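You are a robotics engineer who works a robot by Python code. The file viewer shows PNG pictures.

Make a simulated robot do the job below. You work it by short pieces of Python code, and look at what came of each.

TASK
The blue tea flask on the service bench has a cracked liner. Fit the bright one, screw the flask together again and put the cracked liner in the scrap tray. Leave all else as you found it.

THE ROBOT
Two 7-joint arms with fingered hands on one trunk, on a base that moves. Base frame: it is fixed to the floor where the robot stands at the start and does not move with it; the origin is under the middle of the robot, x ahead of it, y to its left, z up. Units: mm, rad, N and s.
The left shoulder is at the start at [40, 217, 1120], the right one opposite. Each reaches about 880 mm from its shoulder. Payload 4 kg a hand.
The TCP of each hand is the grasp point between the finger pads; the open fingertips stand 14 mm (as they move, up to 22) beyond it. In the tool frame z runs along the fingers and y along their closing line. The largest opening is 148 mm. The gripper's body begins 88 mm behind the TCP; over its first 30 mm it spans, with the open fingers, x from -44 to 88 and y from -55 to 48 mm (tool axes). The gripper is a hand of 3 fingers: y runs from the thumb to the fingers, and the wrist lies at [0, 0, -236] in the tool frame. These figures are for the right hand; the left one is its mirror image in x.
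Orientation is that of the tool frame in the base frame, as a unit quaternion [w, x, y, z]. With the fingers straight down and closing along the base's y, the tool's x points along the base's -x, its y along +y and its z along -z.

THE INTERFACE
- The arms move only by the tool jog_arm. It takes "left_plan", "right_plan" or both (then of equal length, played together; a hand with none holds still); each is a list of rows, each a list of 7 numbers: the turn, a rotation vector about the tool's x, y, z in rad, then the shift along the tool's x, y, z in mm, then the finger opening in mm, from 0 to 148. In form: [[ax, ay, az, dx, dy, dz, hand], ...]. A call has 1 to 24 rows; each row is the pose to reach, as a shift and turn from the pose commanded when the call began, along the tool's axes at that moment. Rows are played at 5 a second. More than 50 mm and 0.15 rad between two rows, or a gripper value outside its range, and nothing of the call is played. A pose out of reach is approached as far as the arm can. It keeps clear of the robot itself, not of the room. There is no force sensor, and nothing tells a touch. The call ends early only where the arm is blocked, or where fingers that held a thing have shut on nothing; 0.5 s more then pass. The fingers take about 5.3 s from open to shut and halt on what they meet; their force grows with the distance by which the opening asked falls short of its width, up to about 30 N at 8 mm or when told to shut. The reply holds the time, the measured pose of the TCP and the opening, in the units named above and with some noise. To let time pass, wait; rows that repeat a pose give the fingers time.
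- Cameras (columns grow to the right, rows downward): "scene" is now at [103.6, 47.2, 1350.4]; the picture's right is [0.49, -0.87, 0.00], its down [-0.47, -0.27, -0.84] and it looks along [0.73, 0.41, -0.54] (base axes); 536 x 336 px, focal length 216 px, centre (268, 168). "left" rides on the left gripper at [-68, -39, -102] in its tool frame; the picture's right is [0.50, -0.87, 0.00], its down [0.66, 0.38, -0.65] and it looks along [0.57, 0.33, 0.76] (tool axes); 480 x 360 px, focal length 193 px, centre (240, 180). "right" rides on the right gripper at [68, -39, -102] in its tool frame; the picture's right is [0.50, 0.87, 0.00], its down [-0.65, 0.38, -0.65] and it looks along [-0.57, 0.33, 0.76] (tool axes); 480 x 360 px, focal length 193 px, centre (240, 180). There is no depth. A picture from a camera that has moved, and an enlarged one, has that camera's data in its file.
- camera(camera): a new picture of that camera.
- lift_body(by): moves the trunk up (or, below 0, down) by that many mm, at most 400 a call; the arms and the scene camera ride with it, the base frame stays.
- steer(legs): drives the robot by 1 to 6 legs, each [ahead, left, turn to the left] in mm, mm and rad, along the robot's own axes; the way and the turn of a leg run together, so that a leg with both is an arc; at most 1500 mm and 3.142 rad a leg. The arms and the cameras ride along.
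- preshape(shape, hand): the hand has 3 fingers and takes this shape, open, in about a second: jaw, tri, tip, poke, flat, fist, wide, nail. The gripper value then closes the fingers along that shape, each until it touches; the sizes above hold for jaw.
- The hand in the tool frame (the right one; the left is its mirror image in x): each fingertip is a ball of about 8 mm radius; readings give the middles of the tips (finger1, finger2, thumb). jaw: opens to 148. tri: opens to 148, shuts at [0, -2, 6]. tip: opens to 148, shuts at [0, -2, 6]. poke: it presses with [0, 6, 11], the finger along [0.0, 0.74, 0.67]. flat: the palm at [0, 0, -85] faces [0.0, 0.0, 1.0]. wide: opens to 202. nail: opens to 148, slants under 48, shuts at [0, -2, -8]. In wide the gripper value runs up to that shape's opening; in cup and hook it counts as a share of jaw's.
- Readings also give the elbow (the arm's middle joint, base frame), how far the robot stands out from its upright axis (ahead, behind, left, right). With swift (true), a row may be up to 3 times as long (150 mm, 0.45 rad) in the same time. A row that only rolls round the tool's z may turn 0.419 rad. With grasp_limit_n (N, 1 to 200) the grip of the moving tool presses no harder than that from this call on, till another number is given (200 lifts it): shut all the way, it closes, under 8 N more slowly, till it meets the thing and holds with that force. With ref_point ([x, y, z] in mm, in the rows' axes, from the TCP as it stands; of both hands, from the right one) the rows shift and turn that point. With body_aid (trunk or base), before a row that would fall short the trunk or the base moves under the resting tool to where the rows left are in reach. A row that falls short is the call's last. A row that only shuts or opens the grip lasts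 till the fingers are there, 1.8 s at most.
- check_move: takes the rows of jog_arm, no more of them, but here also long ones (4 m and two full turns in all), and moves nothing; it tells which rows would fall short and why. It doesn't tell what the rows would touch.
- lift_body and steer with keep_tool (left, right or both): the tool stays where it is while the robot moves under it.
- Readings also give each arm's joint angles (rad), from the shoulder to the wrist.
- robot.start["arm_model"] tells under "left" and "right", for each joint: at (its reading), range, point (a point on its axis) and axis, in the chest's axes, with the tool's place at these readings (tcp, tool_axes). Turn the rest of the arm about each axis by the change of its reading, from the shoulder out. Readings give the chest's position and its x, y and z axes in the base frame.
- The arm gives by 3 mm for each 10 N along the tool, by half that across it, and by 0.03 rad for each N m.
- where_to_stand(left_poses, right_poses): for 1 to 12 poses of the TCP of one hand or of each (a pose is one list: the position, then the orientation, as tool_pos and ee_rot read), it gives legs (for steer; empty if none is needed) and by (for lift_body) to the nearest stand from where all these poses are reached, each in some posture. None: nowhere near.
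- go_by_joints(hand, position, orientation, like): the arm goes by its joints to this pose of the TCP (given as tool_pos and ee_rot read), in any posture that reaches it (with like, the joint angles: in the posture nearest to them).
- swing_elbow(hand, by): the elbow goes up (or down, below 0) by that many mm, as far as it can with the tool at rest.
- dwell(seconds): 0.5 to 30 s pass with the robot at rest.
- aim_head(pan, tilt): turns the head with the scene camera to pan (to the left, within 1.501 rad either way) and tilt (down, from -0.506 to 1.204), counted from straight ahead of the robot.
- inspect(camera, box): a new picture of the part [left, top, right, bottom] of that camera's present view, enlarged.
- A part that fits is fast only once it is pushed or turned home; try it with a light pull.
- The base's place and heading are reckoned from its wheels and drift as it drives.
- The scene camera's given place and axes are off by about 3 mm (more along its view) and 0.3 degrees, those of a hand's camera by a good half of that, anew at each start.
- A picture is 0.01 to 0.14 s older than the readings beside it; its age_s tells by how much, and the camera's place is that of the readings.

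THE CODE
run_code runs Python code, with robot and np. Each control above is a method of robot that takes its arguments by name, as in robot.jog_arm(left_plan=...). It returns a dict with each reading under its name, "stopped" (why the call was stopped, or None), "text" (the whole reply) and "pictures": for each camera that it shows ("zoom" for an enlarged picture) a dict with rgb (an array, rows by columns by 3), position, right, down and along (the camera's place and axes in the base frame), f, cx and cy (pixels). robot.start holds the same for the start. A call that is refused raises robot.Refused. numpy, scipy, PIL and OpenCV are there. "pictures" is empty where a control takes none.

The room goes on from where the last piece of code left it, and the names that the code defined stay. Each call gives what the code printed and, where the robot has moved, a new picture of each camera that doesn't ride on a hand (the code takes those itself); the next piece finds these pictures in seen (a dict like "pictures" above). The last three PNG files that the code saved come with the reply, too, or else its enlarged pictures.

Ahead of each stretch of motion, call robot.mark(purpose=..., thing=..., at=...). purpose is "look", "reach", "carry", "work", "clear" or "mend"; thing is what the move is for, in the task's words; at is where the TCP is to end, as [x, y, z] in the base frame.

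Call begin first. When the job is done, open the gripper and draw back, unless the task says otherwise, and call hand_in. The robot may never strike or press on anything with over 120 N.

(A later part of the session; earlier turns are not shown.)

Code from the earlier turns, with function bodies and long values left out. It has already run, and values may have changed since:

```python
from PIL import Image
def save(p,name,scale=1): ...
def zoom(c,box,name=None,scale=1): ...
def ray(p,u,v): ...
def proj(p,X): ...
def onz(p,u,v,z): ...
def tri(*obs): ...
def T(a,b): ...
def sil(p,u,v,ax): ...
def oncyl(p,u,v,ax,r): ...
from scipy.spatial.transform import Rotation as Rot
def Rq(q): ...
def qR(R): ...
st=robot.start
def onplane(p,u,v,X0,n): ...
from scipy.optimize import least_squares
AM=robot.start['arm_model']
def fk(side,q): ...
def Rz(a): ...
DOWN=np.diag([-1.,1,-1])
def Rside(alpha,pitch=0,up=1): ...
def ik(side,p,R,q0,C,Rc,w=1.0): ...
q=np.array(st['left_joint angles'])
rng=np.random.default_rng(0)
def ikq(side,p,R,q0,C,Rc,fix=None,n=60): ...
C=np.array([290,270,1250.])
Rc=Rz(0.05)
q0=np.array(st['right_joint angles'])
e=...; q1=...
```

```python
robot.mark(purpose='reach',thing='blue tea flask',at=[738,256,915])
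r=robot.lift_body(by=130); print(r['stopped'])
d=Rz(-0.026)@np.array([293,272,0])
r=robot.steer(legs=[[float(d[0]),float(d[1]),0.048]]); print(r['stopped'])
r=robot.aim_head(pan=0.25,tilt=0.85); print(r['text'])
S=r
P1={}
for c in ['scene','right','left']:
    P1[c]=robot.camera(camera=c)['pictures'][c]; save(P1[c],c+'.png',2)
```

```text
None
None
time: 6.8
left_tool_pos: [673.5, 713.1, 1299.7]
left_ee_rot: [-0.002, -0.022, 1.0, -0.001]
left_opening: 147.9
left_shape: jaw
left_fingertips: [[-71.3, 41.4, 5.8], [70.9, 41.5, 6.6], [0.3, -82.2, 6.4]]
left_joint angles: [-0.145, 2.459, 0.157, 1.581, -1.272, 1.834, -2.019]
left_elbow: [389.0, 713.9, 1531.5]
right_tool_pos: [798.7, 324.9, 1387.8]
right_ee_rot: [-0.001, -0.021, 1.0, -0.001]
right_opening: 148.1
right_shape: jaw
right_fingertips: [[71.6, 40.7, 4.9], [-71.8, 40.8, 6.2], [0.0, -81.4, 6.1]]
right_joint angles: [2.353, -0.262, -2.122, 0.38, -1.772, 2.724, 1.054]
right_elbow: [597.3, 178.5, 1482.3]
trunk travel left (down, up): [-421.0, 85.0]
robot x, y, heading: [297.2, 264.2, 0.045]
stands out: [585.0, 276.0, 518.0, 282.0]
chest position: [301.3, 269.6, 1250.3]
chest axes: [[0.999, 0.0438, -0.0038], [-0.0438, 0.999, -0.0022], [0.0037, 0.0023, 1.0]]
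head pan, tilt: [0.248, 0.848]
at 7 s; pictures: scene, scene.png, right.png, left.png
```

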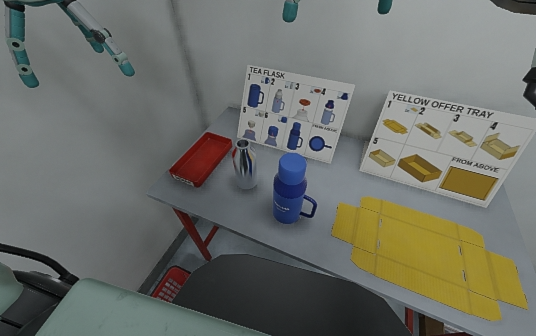

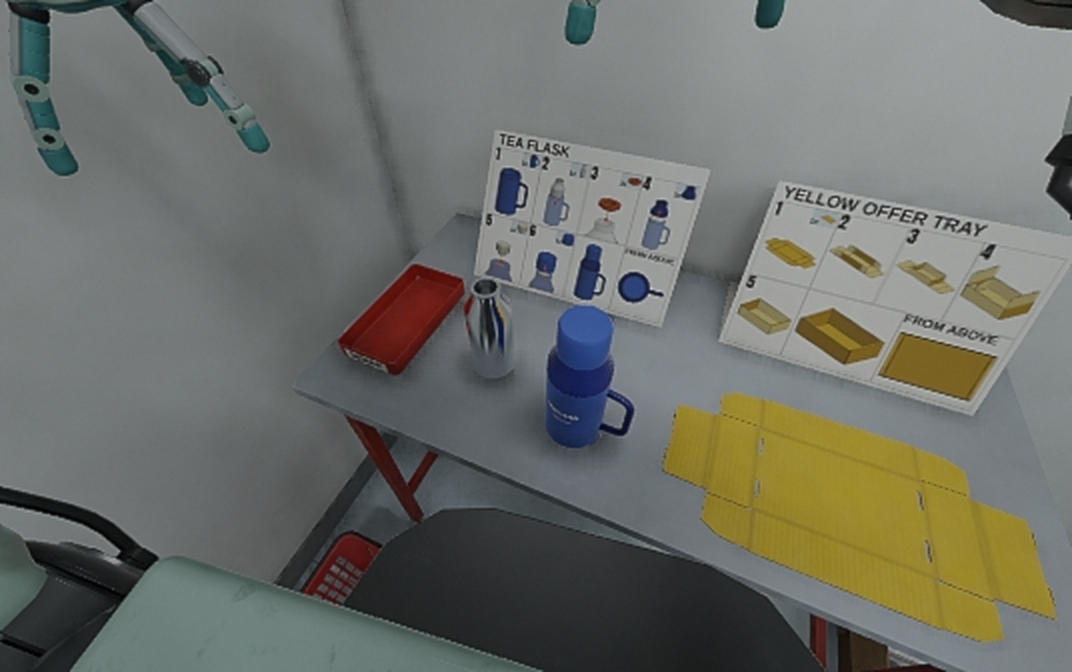

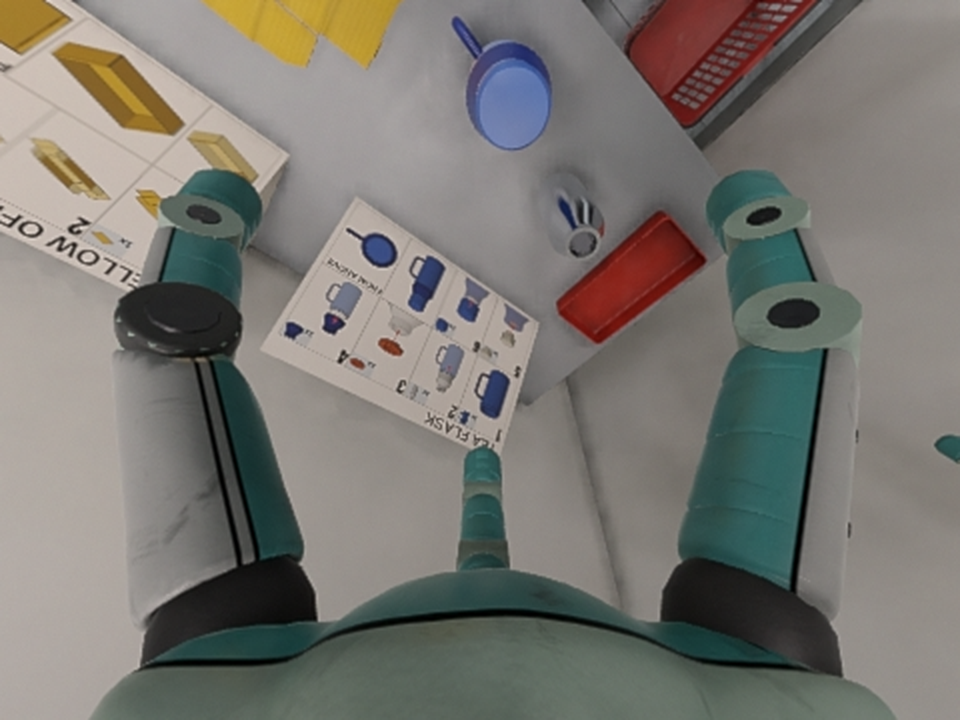

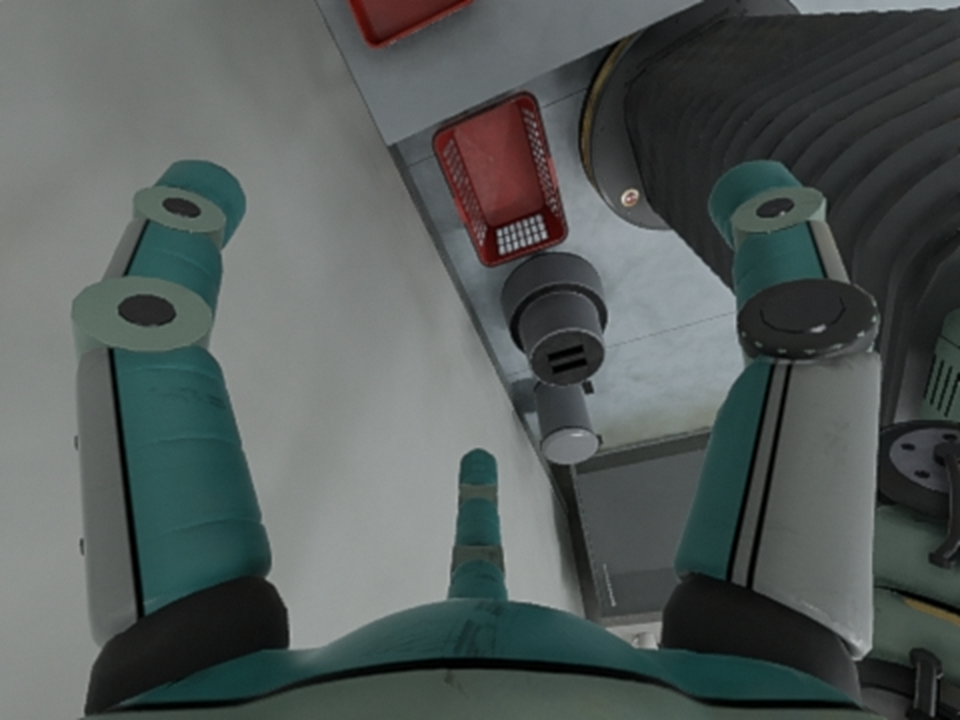

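```python
A1=zoom('scene',[222,134,326,228],'a.png',3)
A2=zoom('right',[215,0,295,80],'b.png',3)
A3=zoom('right',[255,80,360,175],'c.png',3)
```

```text
at 7 s; pictures: a.png, b.png, c.png
```

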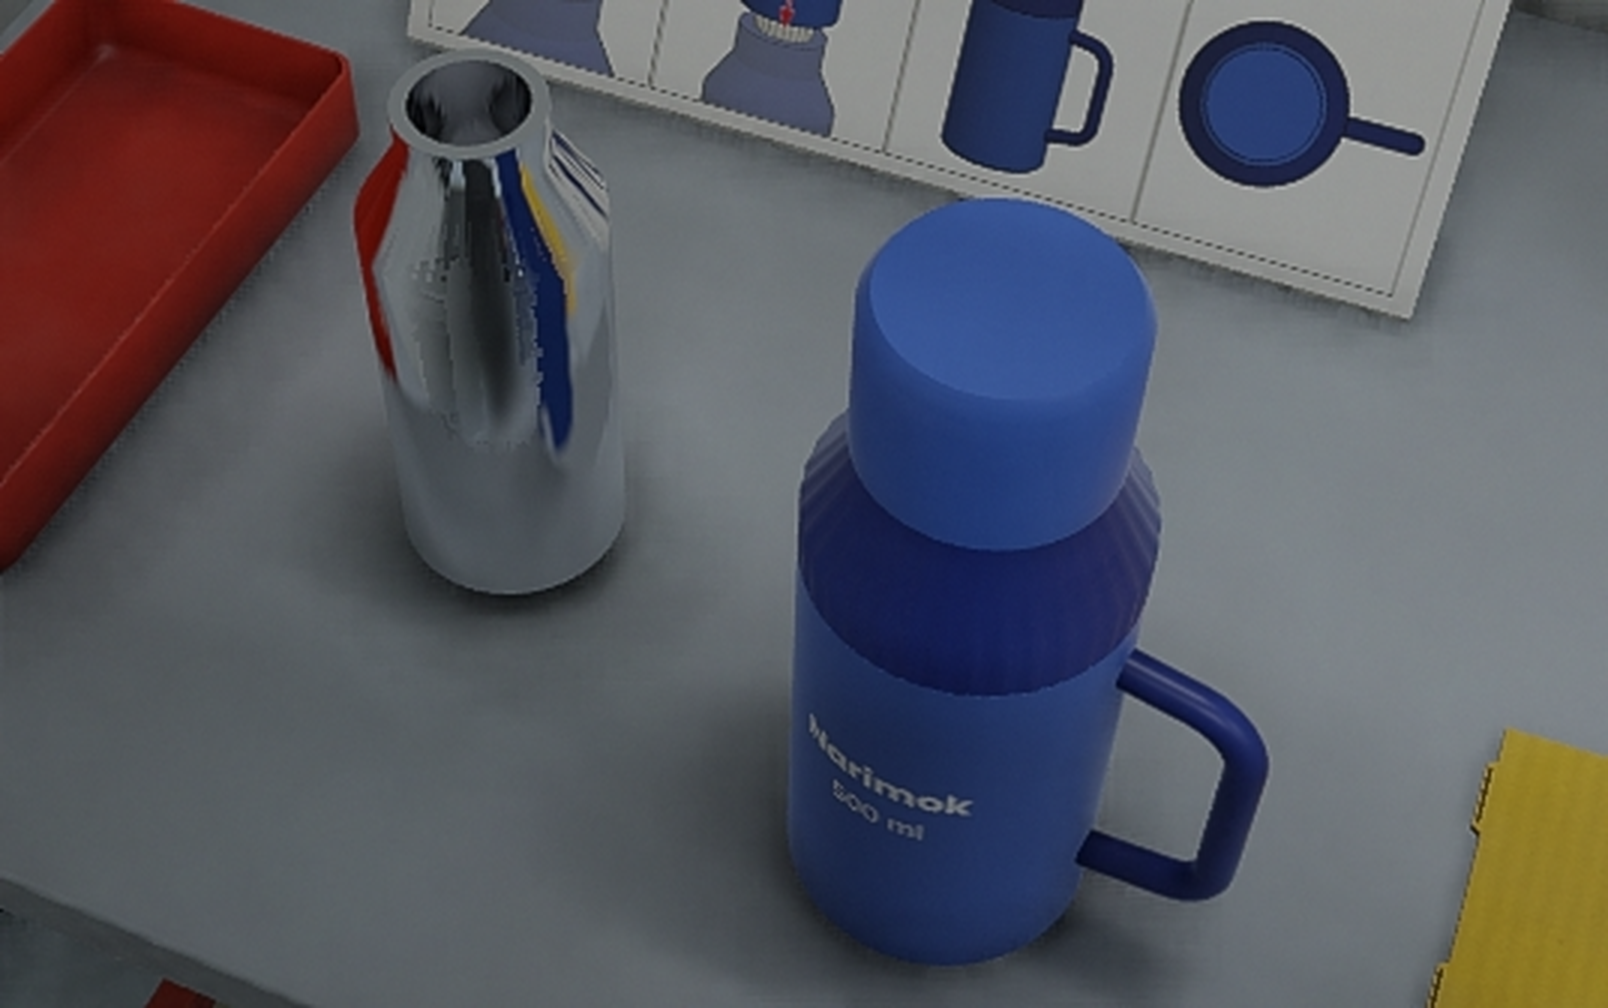

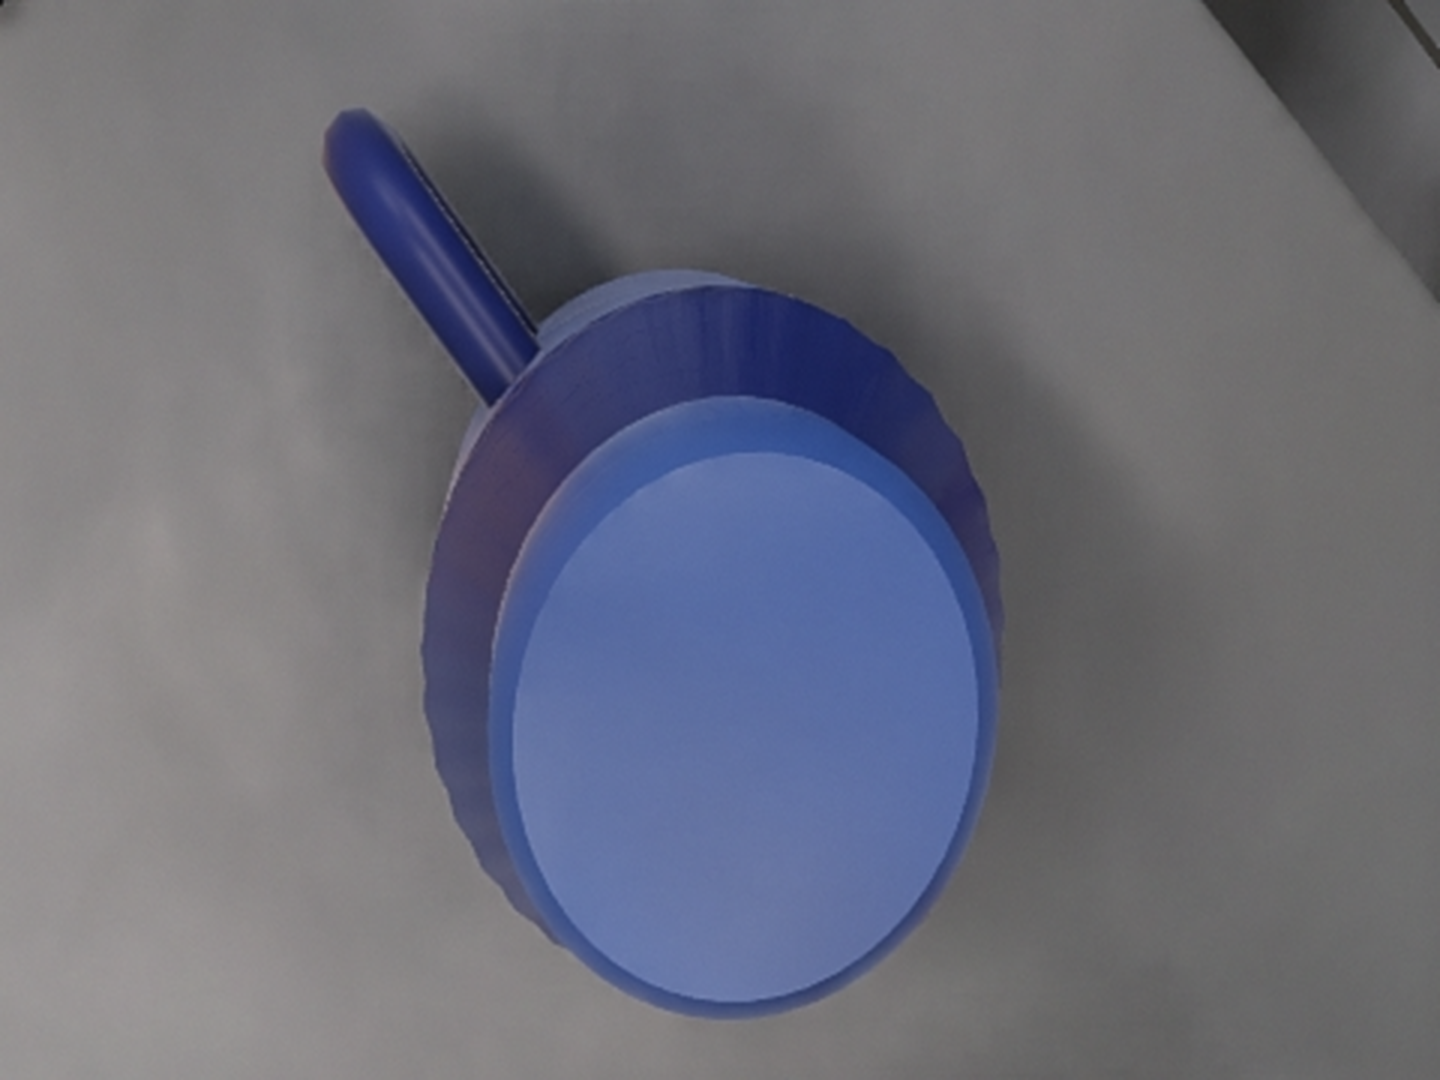

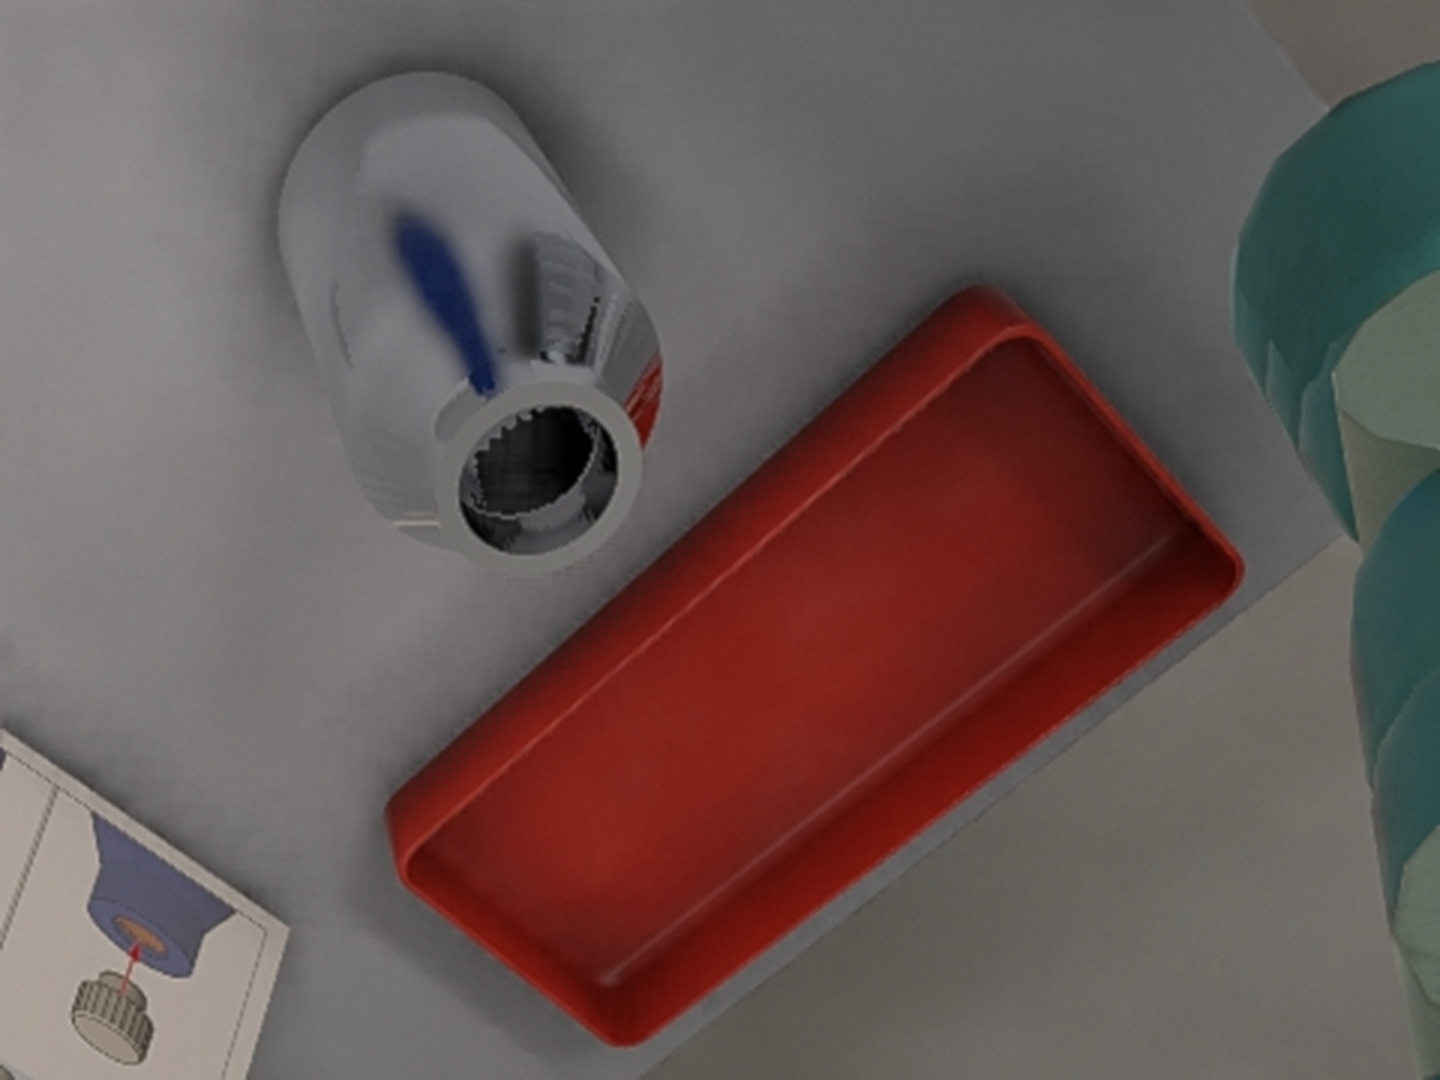

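```python
def circ(obs,x0,fixz=None,fixr=None):
    # obs: list of (pic, [(u,v)], scale)
    def f(x):
        z=x[2] if fixz is None else fixz; r_=x[3] if fixr is None else fixr
        return [np.linalg.norm(onz(p,u/sc,v/sc,z)[:2]-x[:2])-r_ for p,pts,sc in obs for u,v in pts]
    s_=least_squares(f,np.array(x0,float)); x=s_.x
    if fixz is not None:x[2]=fixz
    if fixr is not None:x[3]=fixr
    return x.round(1),round(float(np.abs(s_.fun).max()),2)
c1=(A1,[(869,290),(1005,199),(1144,305),(1015,400),(910,366)],3)
c2=(A2,[(513,745),(760,452),(978,705),(735,1002),(600,521),(900,922)],3)
print('cup',circ([c1,c2],[760,338,1066,31]),circ([c1],[760,338,1066,31],fixz=1066),circ([c2],[760,338,1066,31],fixz=1066))
l1=(A1,[(405,105),(470,59),(532,100),(466,146)],3)
l2=(A3,[(459,487),(553,404),(618,468),(525,555)],3)
print('liner',circ([l1,l2],[834,505,1017,17]))
print('liner outer',circ([(A1,[(388,105),(470,48),(550,100),(466,158)],3),(A3,[(438,490),(555,383),(642,466),(520,573)],3)],[834,505,1017,22]))
print('band',circ([(A2,[(421,655),(725,285),(1004,610),(480,870),(540,350),(930,392)],3)],[760,338,985,46],fixz=985))
print('bottom',circ([(A1,[(795,870),(850,937),(945,966),(1030,940),(1075,885)],3)],[760,338,824,46],fixz=824))
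print('seam',circ([(A1,[(810,600),(880,668),(990,696),(1080,675),(1130,635)],3)],[760,338,967,46],fixz=967))
print('handle',tri((A1,1245/3,765/3),(A2,355/3,150/3)),tri((A1,1125/3,668/3),(A2,515/3,378/3)))
print('handle low',onz(A1,1215/3,870/3,868))
s,rr=P1['scene'],P1['right']
for a,b in [((661,326),(357,198)),((678,405),(366,68)),((718,340),(290,156)),((710,170),(261,349)),((457,213),(523,405))]:
    print(tri((s,a[0]/2,a[1]/2),(rr,b[0]/2,b[1]/2)))
print('tray',tri((A1,345/3,60/3),(A3,402/3,872/3)),tri((A1,407/3,35/3),(A3,291/3,928/3)))
print([onz(A3,u/3,v/3,862).round() for u,v in [(1020,322),(1248,575),(625,1052),(395,872)]])
```

```text
cup (array([ 763.1,  341.4, 1067.7,   31.7]), 2.76) (array([ 764.2,  338.9, 1066. ,   31.6]), 0.06) (array([ 763. ,  343.2, 1066. ,   32.1]), 0.09)
liner (array([ 838. ,  507.2, 1018. ,   18. ]), 3.01)
liner outer (array([ 837.7,  507.1, 1018.3,   22.7]), 3.1)
band (array([763.1, 342.8, 985. ,  47.2]), 0.77)
bottom (array([763.7, 339.5, 824. ,  45.6]), 0.11)
seam (array([767.3, 339. , 967. ,  47.6]), 0.08)
handle (array([740.763, 259.917, 935.961]), [1.2, 1.2]) (array([750.686, 295.926, 951.555]), [1.9, 1.9])
handle low [748.556 257.203 868.   ]
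(array([1021.427,  225.106,  828.454]), [2.6, 2.6])
(array([851.007, 174.472, 821.202]), [0.2, 0.2])
(array([1017.582,  114.944,  826.85 ]), [1.4, 1.4])
(array([1176.72 ,  208.844, 1077.127]), [1.5, 1.5])
(array([1301.321,  782.698,  803.799]), [1.8, 1.8])
tray (array([1002.665,  636.58 ,  863.382]), [3.7, 3.7]) (array([1057.896,  637.095,  830.144]), [3.5, 3.5])
[array([763., 669., 862.]), array([778., 792., 862.]), array([1021.,  762.,  862.]), array([1005.,  640.,  862.])]
at 7 s; pictures: none, as the robot has not moved
```

```python
CMD={'right':[np.array(S['right_tool_pos'],float),Rz(0.045)@DOWN,148.],'left':[np.array(S['left_tool_pos'],float),Rz(0.045)@DOWN,148.]}
LOG=[]
def rows_of(side,poses):
    p0,R0,_=CMD[side];rows=[];prev=np.zeros(3)
    for p,R,g in poses:
        v=Rot.from_matrix(R0.T@R).as_rotvec();n=np.linalg.norm(v)
        if n>1e-6:
            c=[v*(1+k*2*np.pi/n) for k in (-2,-1,0,1)];v=min(c,key=lambda w:np.linalg.norm(w-prev))
        prev=v
        rows.append([float(a) for a in np.r_[v,R0.T@(np.array(p)-p0),g]])
    return rows
def yaw_of(R):
    M=R@DOWN.T; return float(np.arctan2(M[1,0],M[0,0]))
def report(r,side):
    p=np.array(r[side+'_tool_pos']);R=Rq(r[side+'_ee_rot']);ft=np.array(r[side+'_fingertips'])
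    print(side,'t',r['time'],'stop',r['stopped'],'p',p,'dp',(p-CMD[side][0]).round(1),'drot',Rot.from_matrix(R@CMD[side][1].T).as_rotvec(),'open',r[side+'_opening'],'\n   tips r',np.linalg.norm(ft[:,:2],axis=1).round(1),'z',ft[:,2],'q',r[side+'_joint angles'])
def play(left=None,right=None,check=False,**kw):
    global S
    a={}
    if left: a['left_plan']=rows_of('left',left)
    if right: a['right_plan']=rows_of('right',right)
    if check:
        r=robot.check_move(**a);print(r['text']);return r
    r=robot.jog_arm(**a,**kw);S=r;LOG.append(r)
    for side,ps in (('left',left),('right',right)):
        if ps:
            CMD[side]=[np.array(ps[-1][0],float),ps[-1][1],ps[-1][2]];report(r,side)
    if r['stopped']: print(r['text'])
    return r
def bez(pts,t):
    pts=[np.array(p,float) for p in pts]
    while len(pts)>1: pts=[a*(1-t)+b*t for a,b in zip(pts,pts[1:])]
    return pts[0]
def ease(n):
    w=np.minimum(np.minimum(np.arange(1,n+1),np.arange(n,0,-1)),2.5);return np.cumsum(w)/w.sum()
def curve(side,pts,R1=None,g=None,n=10,start=None,dyaw=None):
    p0,R0,g0=start or CMD[side];g=g0 if g is None else g
    v=np.array([0,0,dyaw]) if dyaw is not None else Rot.from_matrix((R0 if R1 is None else R1)@R0.T).as_rotvec()
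    ts=np.linspace(0,1,201);B=np.array([bez([p0]+list(pts),t) for t in ts]);sl=np.r_[0,np.cumsum(np.linalg.norm(np.diff(B,axis=0),axis=1))]+ts*1e-6
    return [(bez([p0]+list(pts),np.interp(e*sl[-1],sl,ts)),Rot.from_rotvec(v*e).as_matrix()@R0,g) for e in ease(n)]
F=np.array([763.5,341.5]);BAR=np.array([741.5,259.5,910.])
RH=Rside(np.radians(-110),0.06)
pre=BAR-RH[:,2]*60
pl_=curve('right',[(720,200,1250),(705,165,950),pre],RH,56,n=21)
play(right=pl_,check=True);
```

```text
every row is in reach
right fingertips at the last pose, as now bent (base frame): [[759.0, 197.0, 985.0], [756.0, 189.0, 843.0], [642.0, 235.0, 914.0]]
at 7 s; pictures: scene
```

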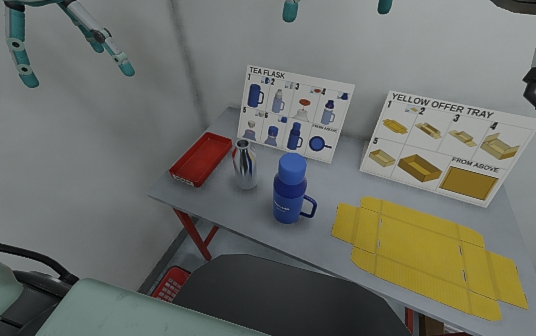

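```python
robot.mark(purpose='reach',thing='blue tea flask (handle)',at=BAR.tolist())
r=play(right=pl_);print(r['right_fingertips'],r['right_elbow'])
B1=robot.camera(camera='right')['pictures']['right'];save(B1,'a.png',2)
B2=zoom('scene',[262,148,402,258],'b.png',2)
```

```text
right t 12.1 stop None p [717.2 201.9 914.4] dp [-3.8 -1.3  0.8] drot [-0.003  0.002 -0.007] open 55.6 
   tips r [36.6 35.9 37. ] z [6.  6.9 6. ] q [0.407, 0.922, -1.121, 1.876, -0.152, 0.401, 2.258]
[[31.9, 17.9, 6.0], [-31.2, 17.8, 6.9], [-0.3, -37.0, 6.0]] [470.0, -217.8, 1034.0]
at 12 s; pictures: scene, a.png, b.png
```

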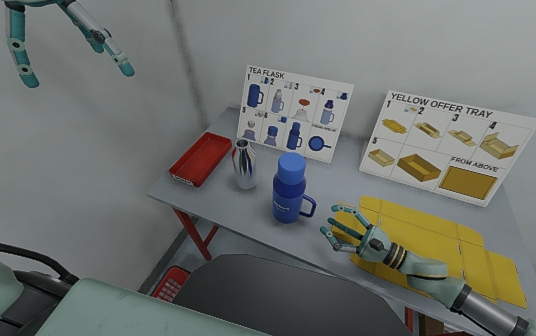

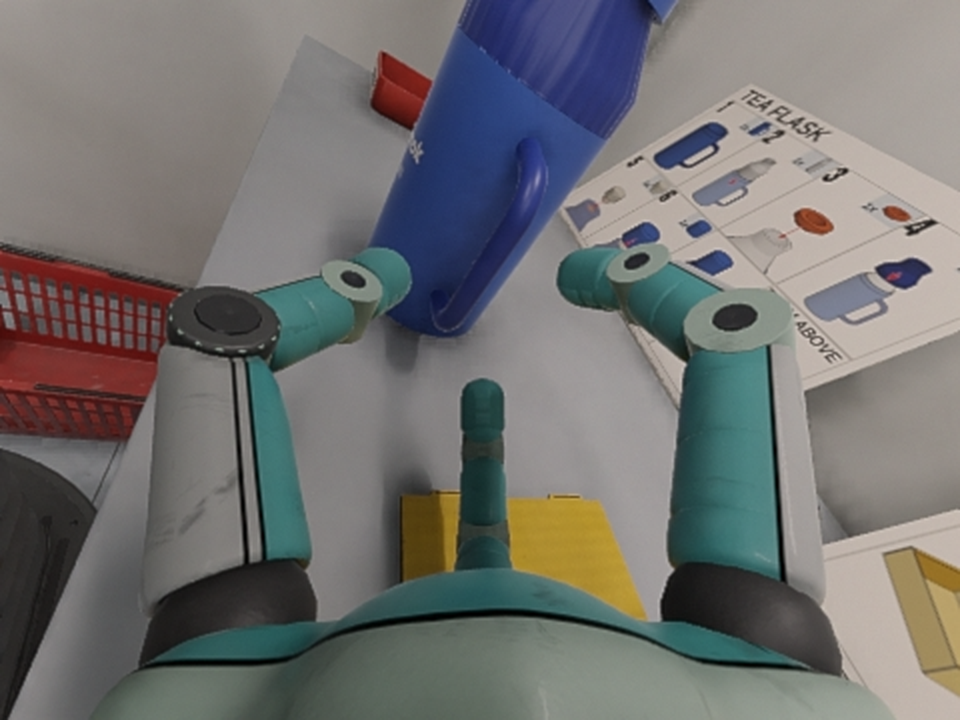

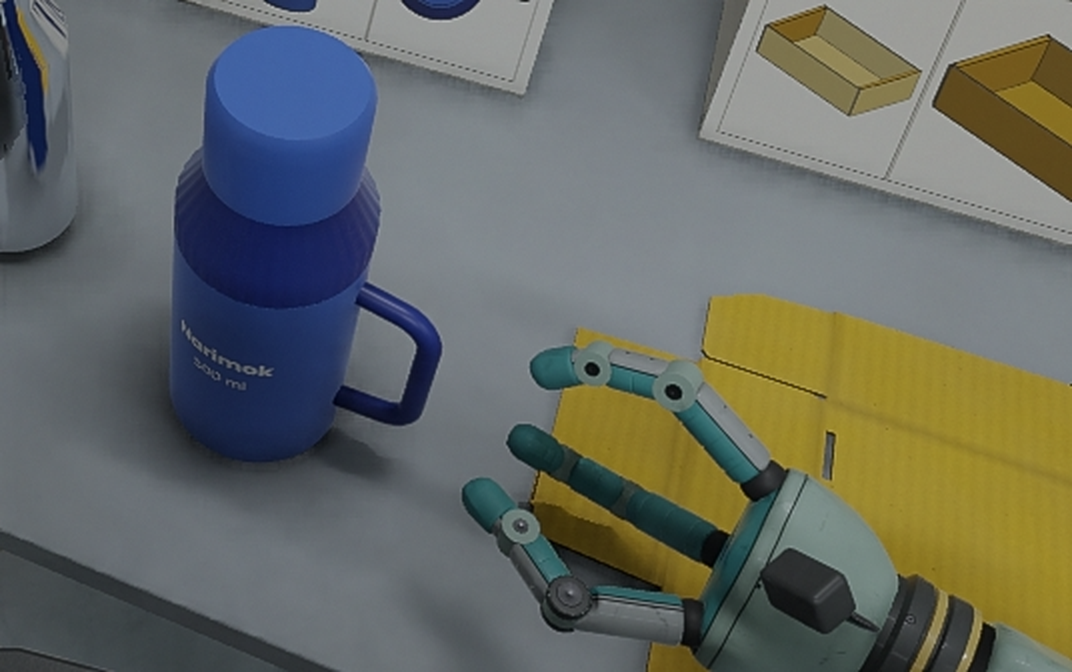

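```python
import cv2
def overlay(p,name,curves=(),pts=(),scale=2):
    im=cv2.resize(np.asarray(p['rgb']).astype(np.uint8),None,fx=scale,fy=scale,interpolation=cv2.INTER_CUBIC)
    for c in curves:
        for uv in proj(p,c)*scale:
            if np.abs(uv).max()<5000: cv2.circle(im,(int(uv[0]),int(uv[1])),1,(255,255,0),-1)
    for X in pts:
        uv=proj(p,X)*scale;cv2.drawMarker(im,(int(uv[0]),int(uv[1])),(255,0,0),cv2.MARKER_CROSS,10,1)
    Image.fromarray(im).save(name)
def ring(c,z,r_,n=60):
    a=np.linspace(0,2*np.pi,n,endpoint=False);return np.c_[c[0]+r_*np.cos(a),c[1]+r_*np.sin(a),np.full(n,z)]
def tips(r,side): return np.array(r[side+'_fingertips'])@Rq(r[side+'_ee_rot']).T+np.array(r[side+'_tool_pos'])
B3=zoom('right',[160,0,360,180])
overlay(B3,'a.png',[ring(F,824,46),ring(F,968,46.5),ring(F,985,47),ring(F,1014,35),np.array([[741.5,259.5,z] for z in range(868,936,3)])],tips(S,'right'),3)
overlay(B2,'b.png',[ring(F,824,46),ring(F,968,46.5),ring(F,985,47),ring(F,1067,31.7)],tips(S,'right'),3)
```

```text
at 12 s; pictures: a.png, b.png
```

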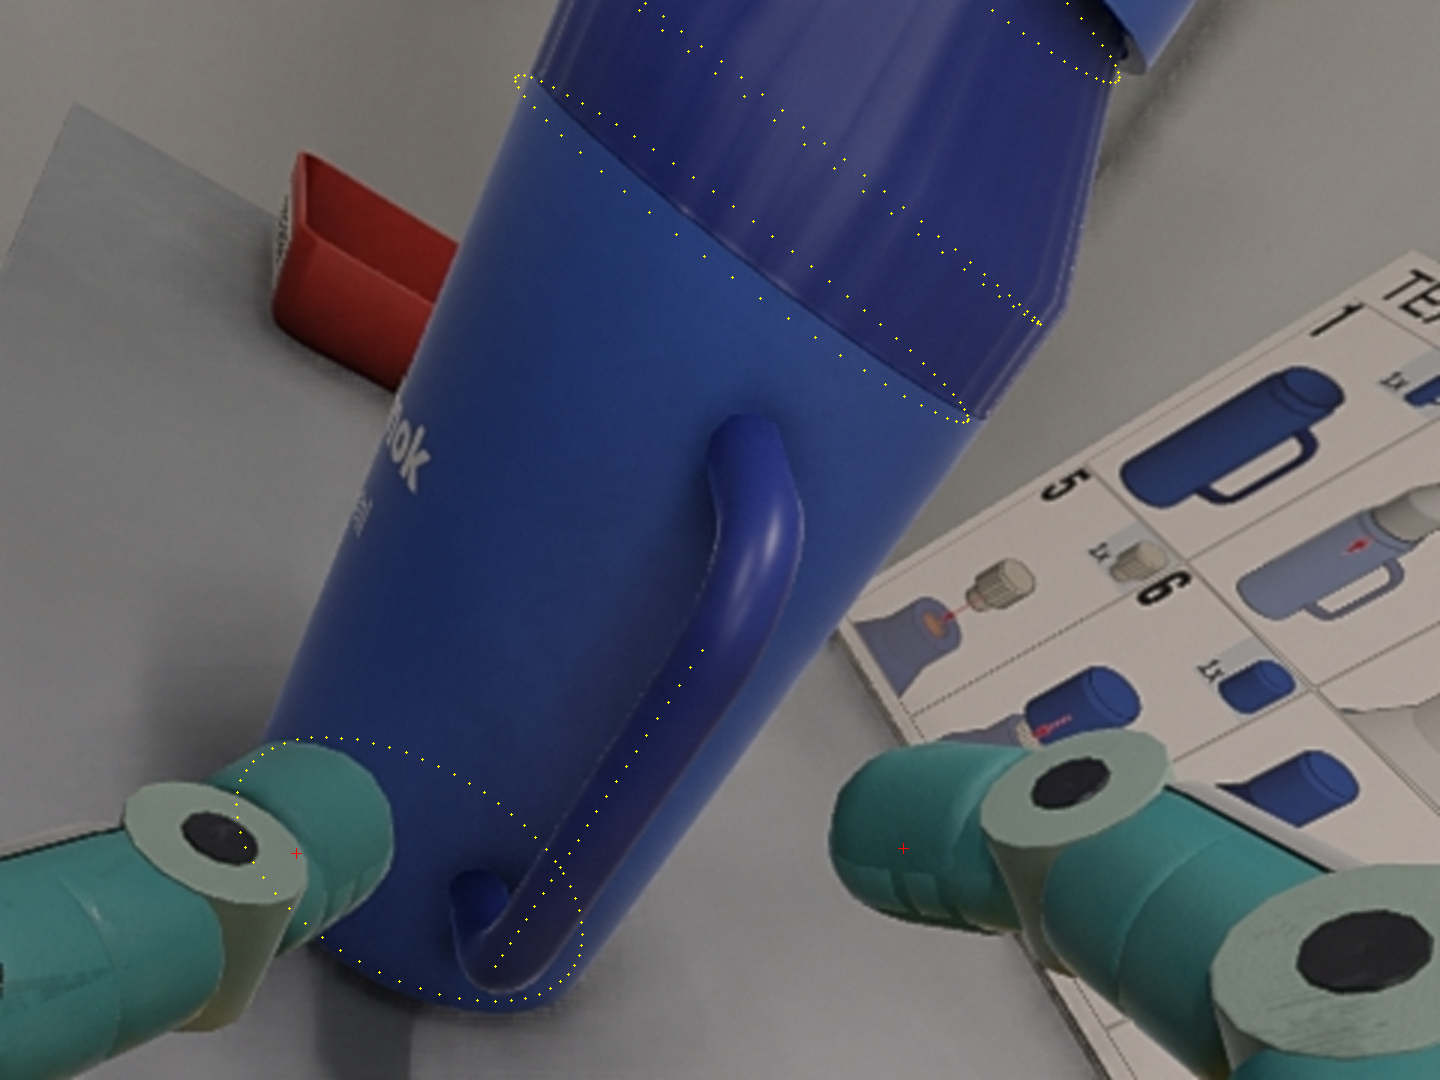

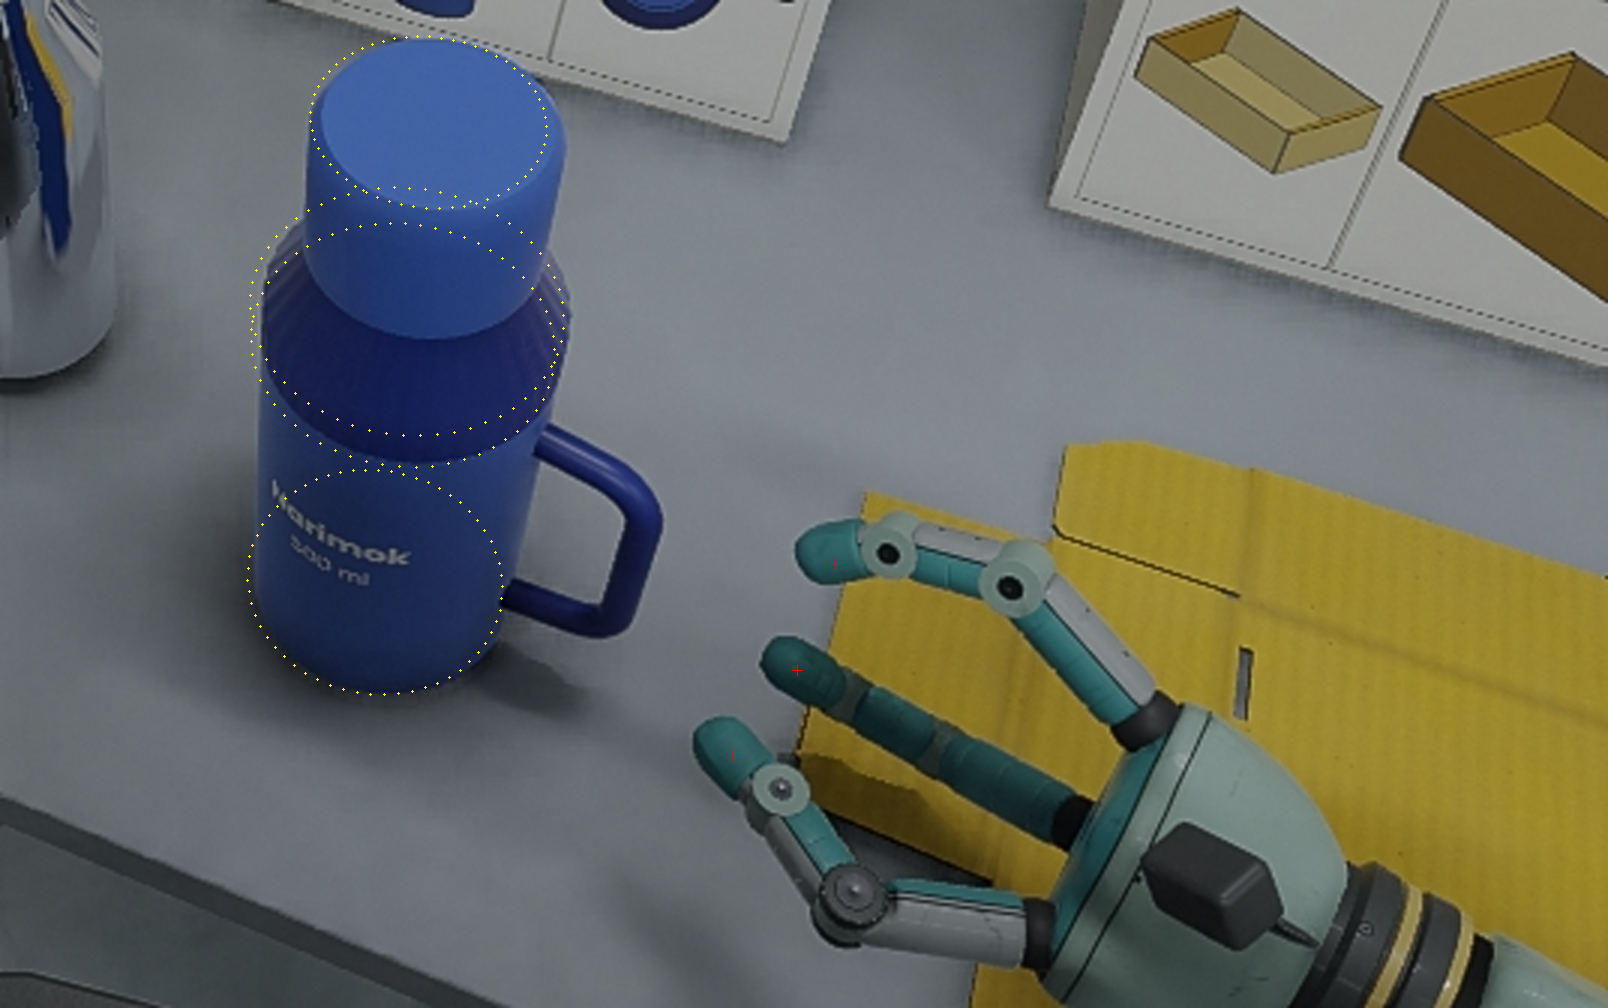

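```python
def sync(side,r=None):
    r=r or S; CMD[side][0]=np.array(r[side+'_tool_pos'],float);CMD[side][1]=Rq(r[side+'_ee_rot'])
sync('right')
F=np.array([765.5,341.]);BAR=np.array([743.3,259.5,912.])
pg=BAR-RH@np.array([0,-4.8,3])
pl_=curve('right',[pg],RH,40,n=5)+[(pg,RH,0)]
r=play(right=pl_);print(r['right_fingertips'])
B1=robot.camera(camera='right')['pictures']['right'];save(B1,'a.png',2)
B2=zoom('scene',[252,144,372,234],'b.png',2)
```

```text
right t 16.7 stop None p [744.7 255.  912.3] dp [-2.1 -0.   0.1] drot [ 0.003 -0.001  0.007] open 7.0 
   tips r [5.1 4.7 9.7] z [3.7 5.3 3. ] q [0.525, 0.787, -1.201, 1.796, -0.147, 0.326, 2.309]
[[5.1, -0.6, 3.7], [-4.7, 0.3, 5.3], [0.0, -9.7, 3.0]]
at 17 s; pictures: scene, a.png, b.png
```

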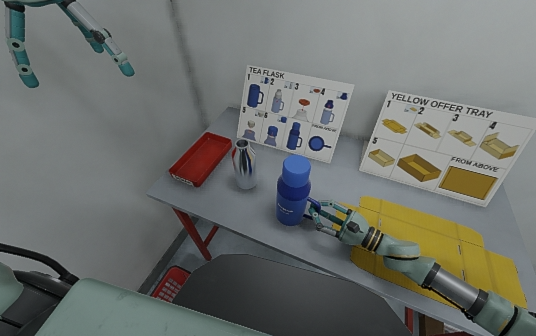

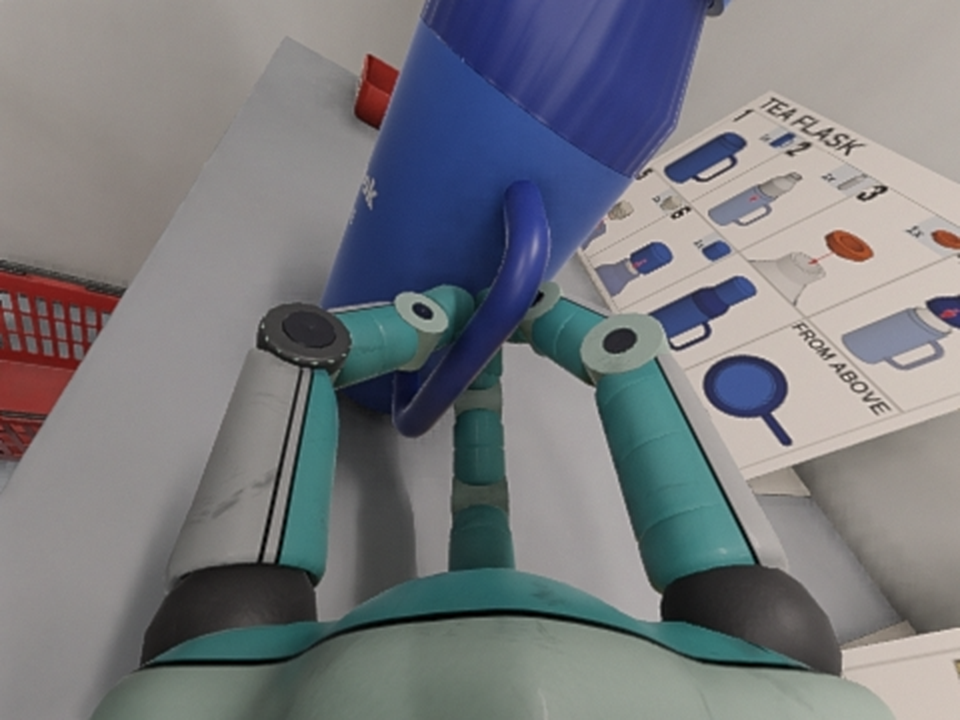

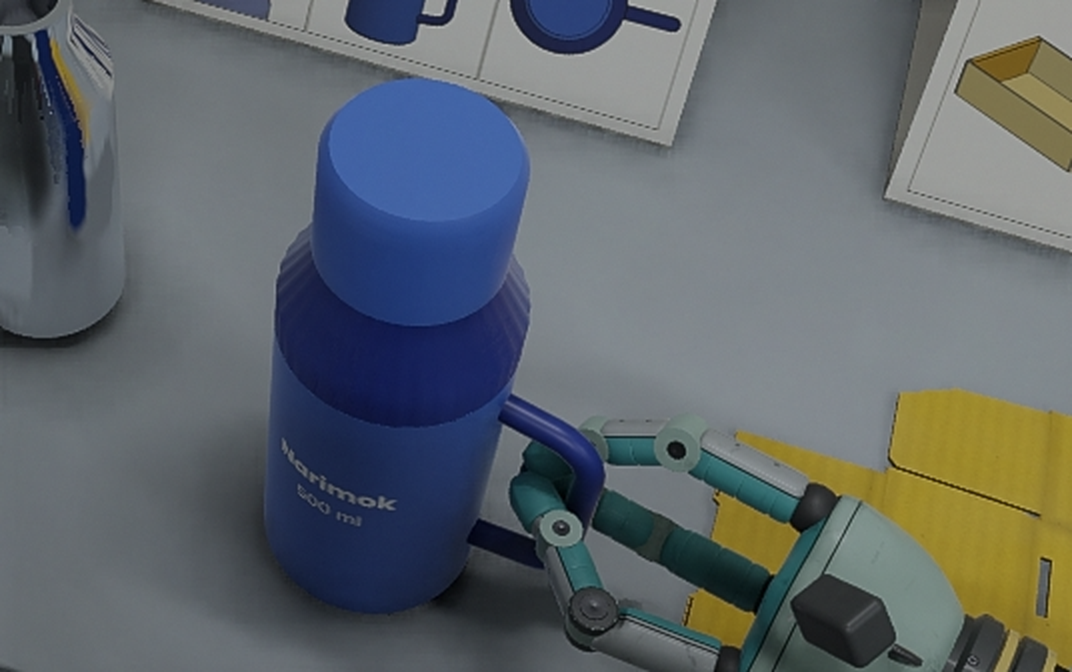

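```python
from scipy.ndimage import map_coordinates,gaussian_filter
def edgefit(p,c,z,r_,arc=(0,360),w=2.5,fixr=False,it=3,show=None,n=90):
    im=gaussian_filter(np.asarray(p['rgb']).astype(float),(0.8,0.8,0));c=np.array(c[:2],float)
    for k in range(it):
        a=np.radians(np.linspace(arc[0],arc[1],n,endpoint=False));ds=np.linspace(-w,w,41);P=[]
        for t in a:
            e=np.array([np.cos(t),np.sin(t)]);X=np.c_[c+np.outer(r_+ds,e),np.full(len(ds),z)];uv=proj(p,X)-0.5
            if (uv<1).any() or (uv[:,0]>im.shape[1]-2).any() or (uv[:,1]>im.shape[0]-2).any(): continue
            v=np.stack([map_coordinates(im[...,ch],[uv[:,1],uv[:,0]],order=1) for ch in range(3)],1)
            g=np.linalg.norm(np.gradient(v,axis=0),axis=1);g=gaussian_filter(g,1.5);P.append(X[np.argmax(g),:2])
        P=np.array(P)
        f=lambda x:np.linalg.norm(P-x[:2],axis=1)-(r_ if fixr else x[2])
        s_=least_squares(f,np.r_[c,r_],loss='cauchy',f_scale=0.3);c=s_.x[:2]
        if not fixr: r_=s_.x[2]
        w=max(w*0.6,1.0)
    if show: overlay(p,show,[ring(c,z,r_)],scale=3)
    return c.round(2),round(float(r_),2),round(float(np.mean(np.abs(s_.fun)<0.4)),2)
print(circ([(B2,[(329,148),(420,79),(519,155),(425,221)],2)],[760,338,1066,31],fixz=1067))
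print(edgefit(B2,(761,328),1067,31.6),edgefit(A1,(763.4,338.8),1067,31.6))
print('bottom',circ([(B2,[(267,535),(310,593),(372,610),(430,598),(466,562)],2)],[760,338,824,46],fixz=824))
Fn=np.array([763,330.])
for uv in [(419,22),(330,285),(630,178),(548,285)]: print(sil(B1,uv[0]/2,uv[1]/2,Fn))
for uv in [(533,75),(270,722),(985,418),(600,950)]: print(sil(B3,uv[0]/3,uv[1]/3,F))
print(sil(B3,1064/3,305/3,F),sil(B3,1143/3,72/3,F),oncyl(B3,760/3,268/3,F,46.5),oncyl(B3,470/3,1010/3,F,46))
```

```text
(array([ 759. ,  325.7, 1067. ,   31.2]), 0.25)
(array([759.24, 325.07]), 31.61, 0.83) (array([763.52, 338.34]), 31.65, 0.73)
bottom (array([761.9, 326. , 824. ,  46.8]), 0.55)
(47.2, 967.3)
(45.8, 849.4)
(-46.1, 968.0)
(-48.0, 914.8)
(46.3, 969.6)
(46.9, 841.7)
(-46.8, 969.9)
(-47.0, 833.6)
(-46.4, 988.9) (-35.5, 1016.5) [742.849 300.39  970.862] [767.397 295.039 821.362]
at 17 s; pictures: none, as the robot has not moved
```

```python
F=np.array([762,327.7])
def Rd(y): return Rz(y)@DOWN
C=np.array(S['chest position']);Rc=np.array(S['chest axes']).T
q1,e,pts=ikq('left',(F[0],F[1],1150),Rd(-1.6),[1.85,0.33,-1.7,1.7,-1.9,1.9,-2.5],C,Rc);print(q1,e)
robot.mark(purpose='reach',thing='cup of the blue tea flask',at=[F[0],F[1],1042])
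try:
    r=robot.go_by_joints(hand='left',position=[float(F[0]),float(F[1]),1150.],orientation=qR(Rd(-1.6)),like=q1.tolist());S=r
    CMD['left']=[np.r_[F,1150.],Rd(-1.6),148.];report(r,'left');print(r['left_elbow'],r['right_tool_pos'],r['chest position'])
    C1=robot.camera(camera='left')['pictures']['left'];save(C1,'a.png',2)
except robot.Refused as e: print(e)
```

```text
[ 1.922  0.33  -1.64   1.67  -1.86   1.929 -2.509] 0.02261213609080053
left t 17.3 stop stopped (right hand): the held thing left the tool; the commanded pose is now the measured one p [ 672.7  711.6 1299.6] dp [-89.3 383.9 149.6] drot [0.002 0.005 1.644] open 147.9 
   tips r [82.4 82.2 82.2] z [5.8 6.6 6.4] q [-0.147, 2.457, 0.155, 1.58, -1.274, 1.833, -2.021]
[390.0, 713.2, 1530.2] [744.6, 255.0, 912.4] [300.4, 266.4, 1250.7]
at 17 s; pictures: scene, a.png
```

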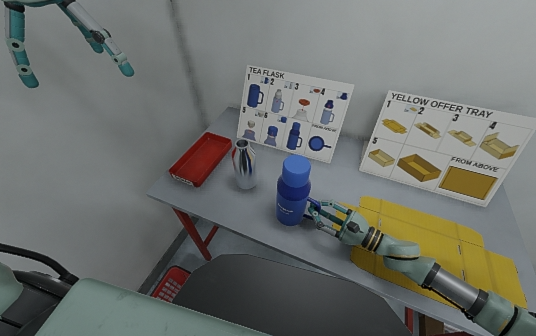

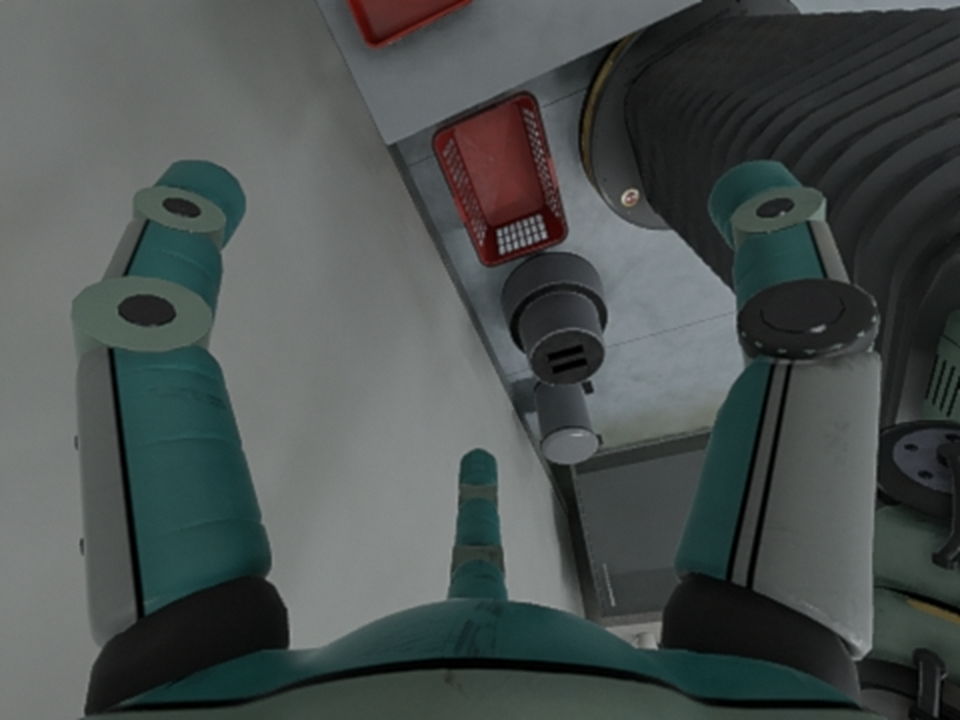

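```python
print(S['right_opening'],S['right_fingertips']);sync('right')
try:
    r=robot.go_by_joints(hand='left',position=[float(F[0]),float(F[1]),1150.],orientation=qR(Rd(-1.6)),like=q1.tolist());S=r
    CMD['left']=[np.r_[F,1150.],Rd(-1.6),148.];report(r,'left');report(r,'right');print(r['left_elbow'],r['chest position'])
    C1=robot.camera(camera='left')['pictures']['left'];save(C1,'a.png',2)
    C2=robot.camera(camera='right')['pictures']['right'];save(C2,'b.png',2)
except robot.Refused as e: print(e)
```

```text
0.1 [[7.1, 2.9, 6.6], [-7.5, 2.8, 7.3], [0.0, -9.2, 6.5]]
left t 23.2 stop None p [ 761.1  327.2 1150.5] dp [-0.9 -0.5  0.5] drot [-0.003  0.003 -0.002] open 147.9 
   tips r [82.4 82.2 82.2] z [5.8 6.6 6.4] q [1.93, 0.332, -1.634, 1.691, -1.854, 1.925, -2.489]
right t 23.2 stop None p [745.8 254.5 911.6] dp [ 1.2 -0.5 -0.8] drot [ 0.001  0.001 -0.001] open 0.1 
   tips r [7.6 6.5 8.6] z [5.7 6.6 5.8] q [0.524, 0.789, -1.199, 1.801, -0.148, 0.325, 2.309]
[657.3, 589.5, 1371.6] [303.5, 266.2, 1250.3]
at 23 s; pictures: scene, a.png, b.png
```

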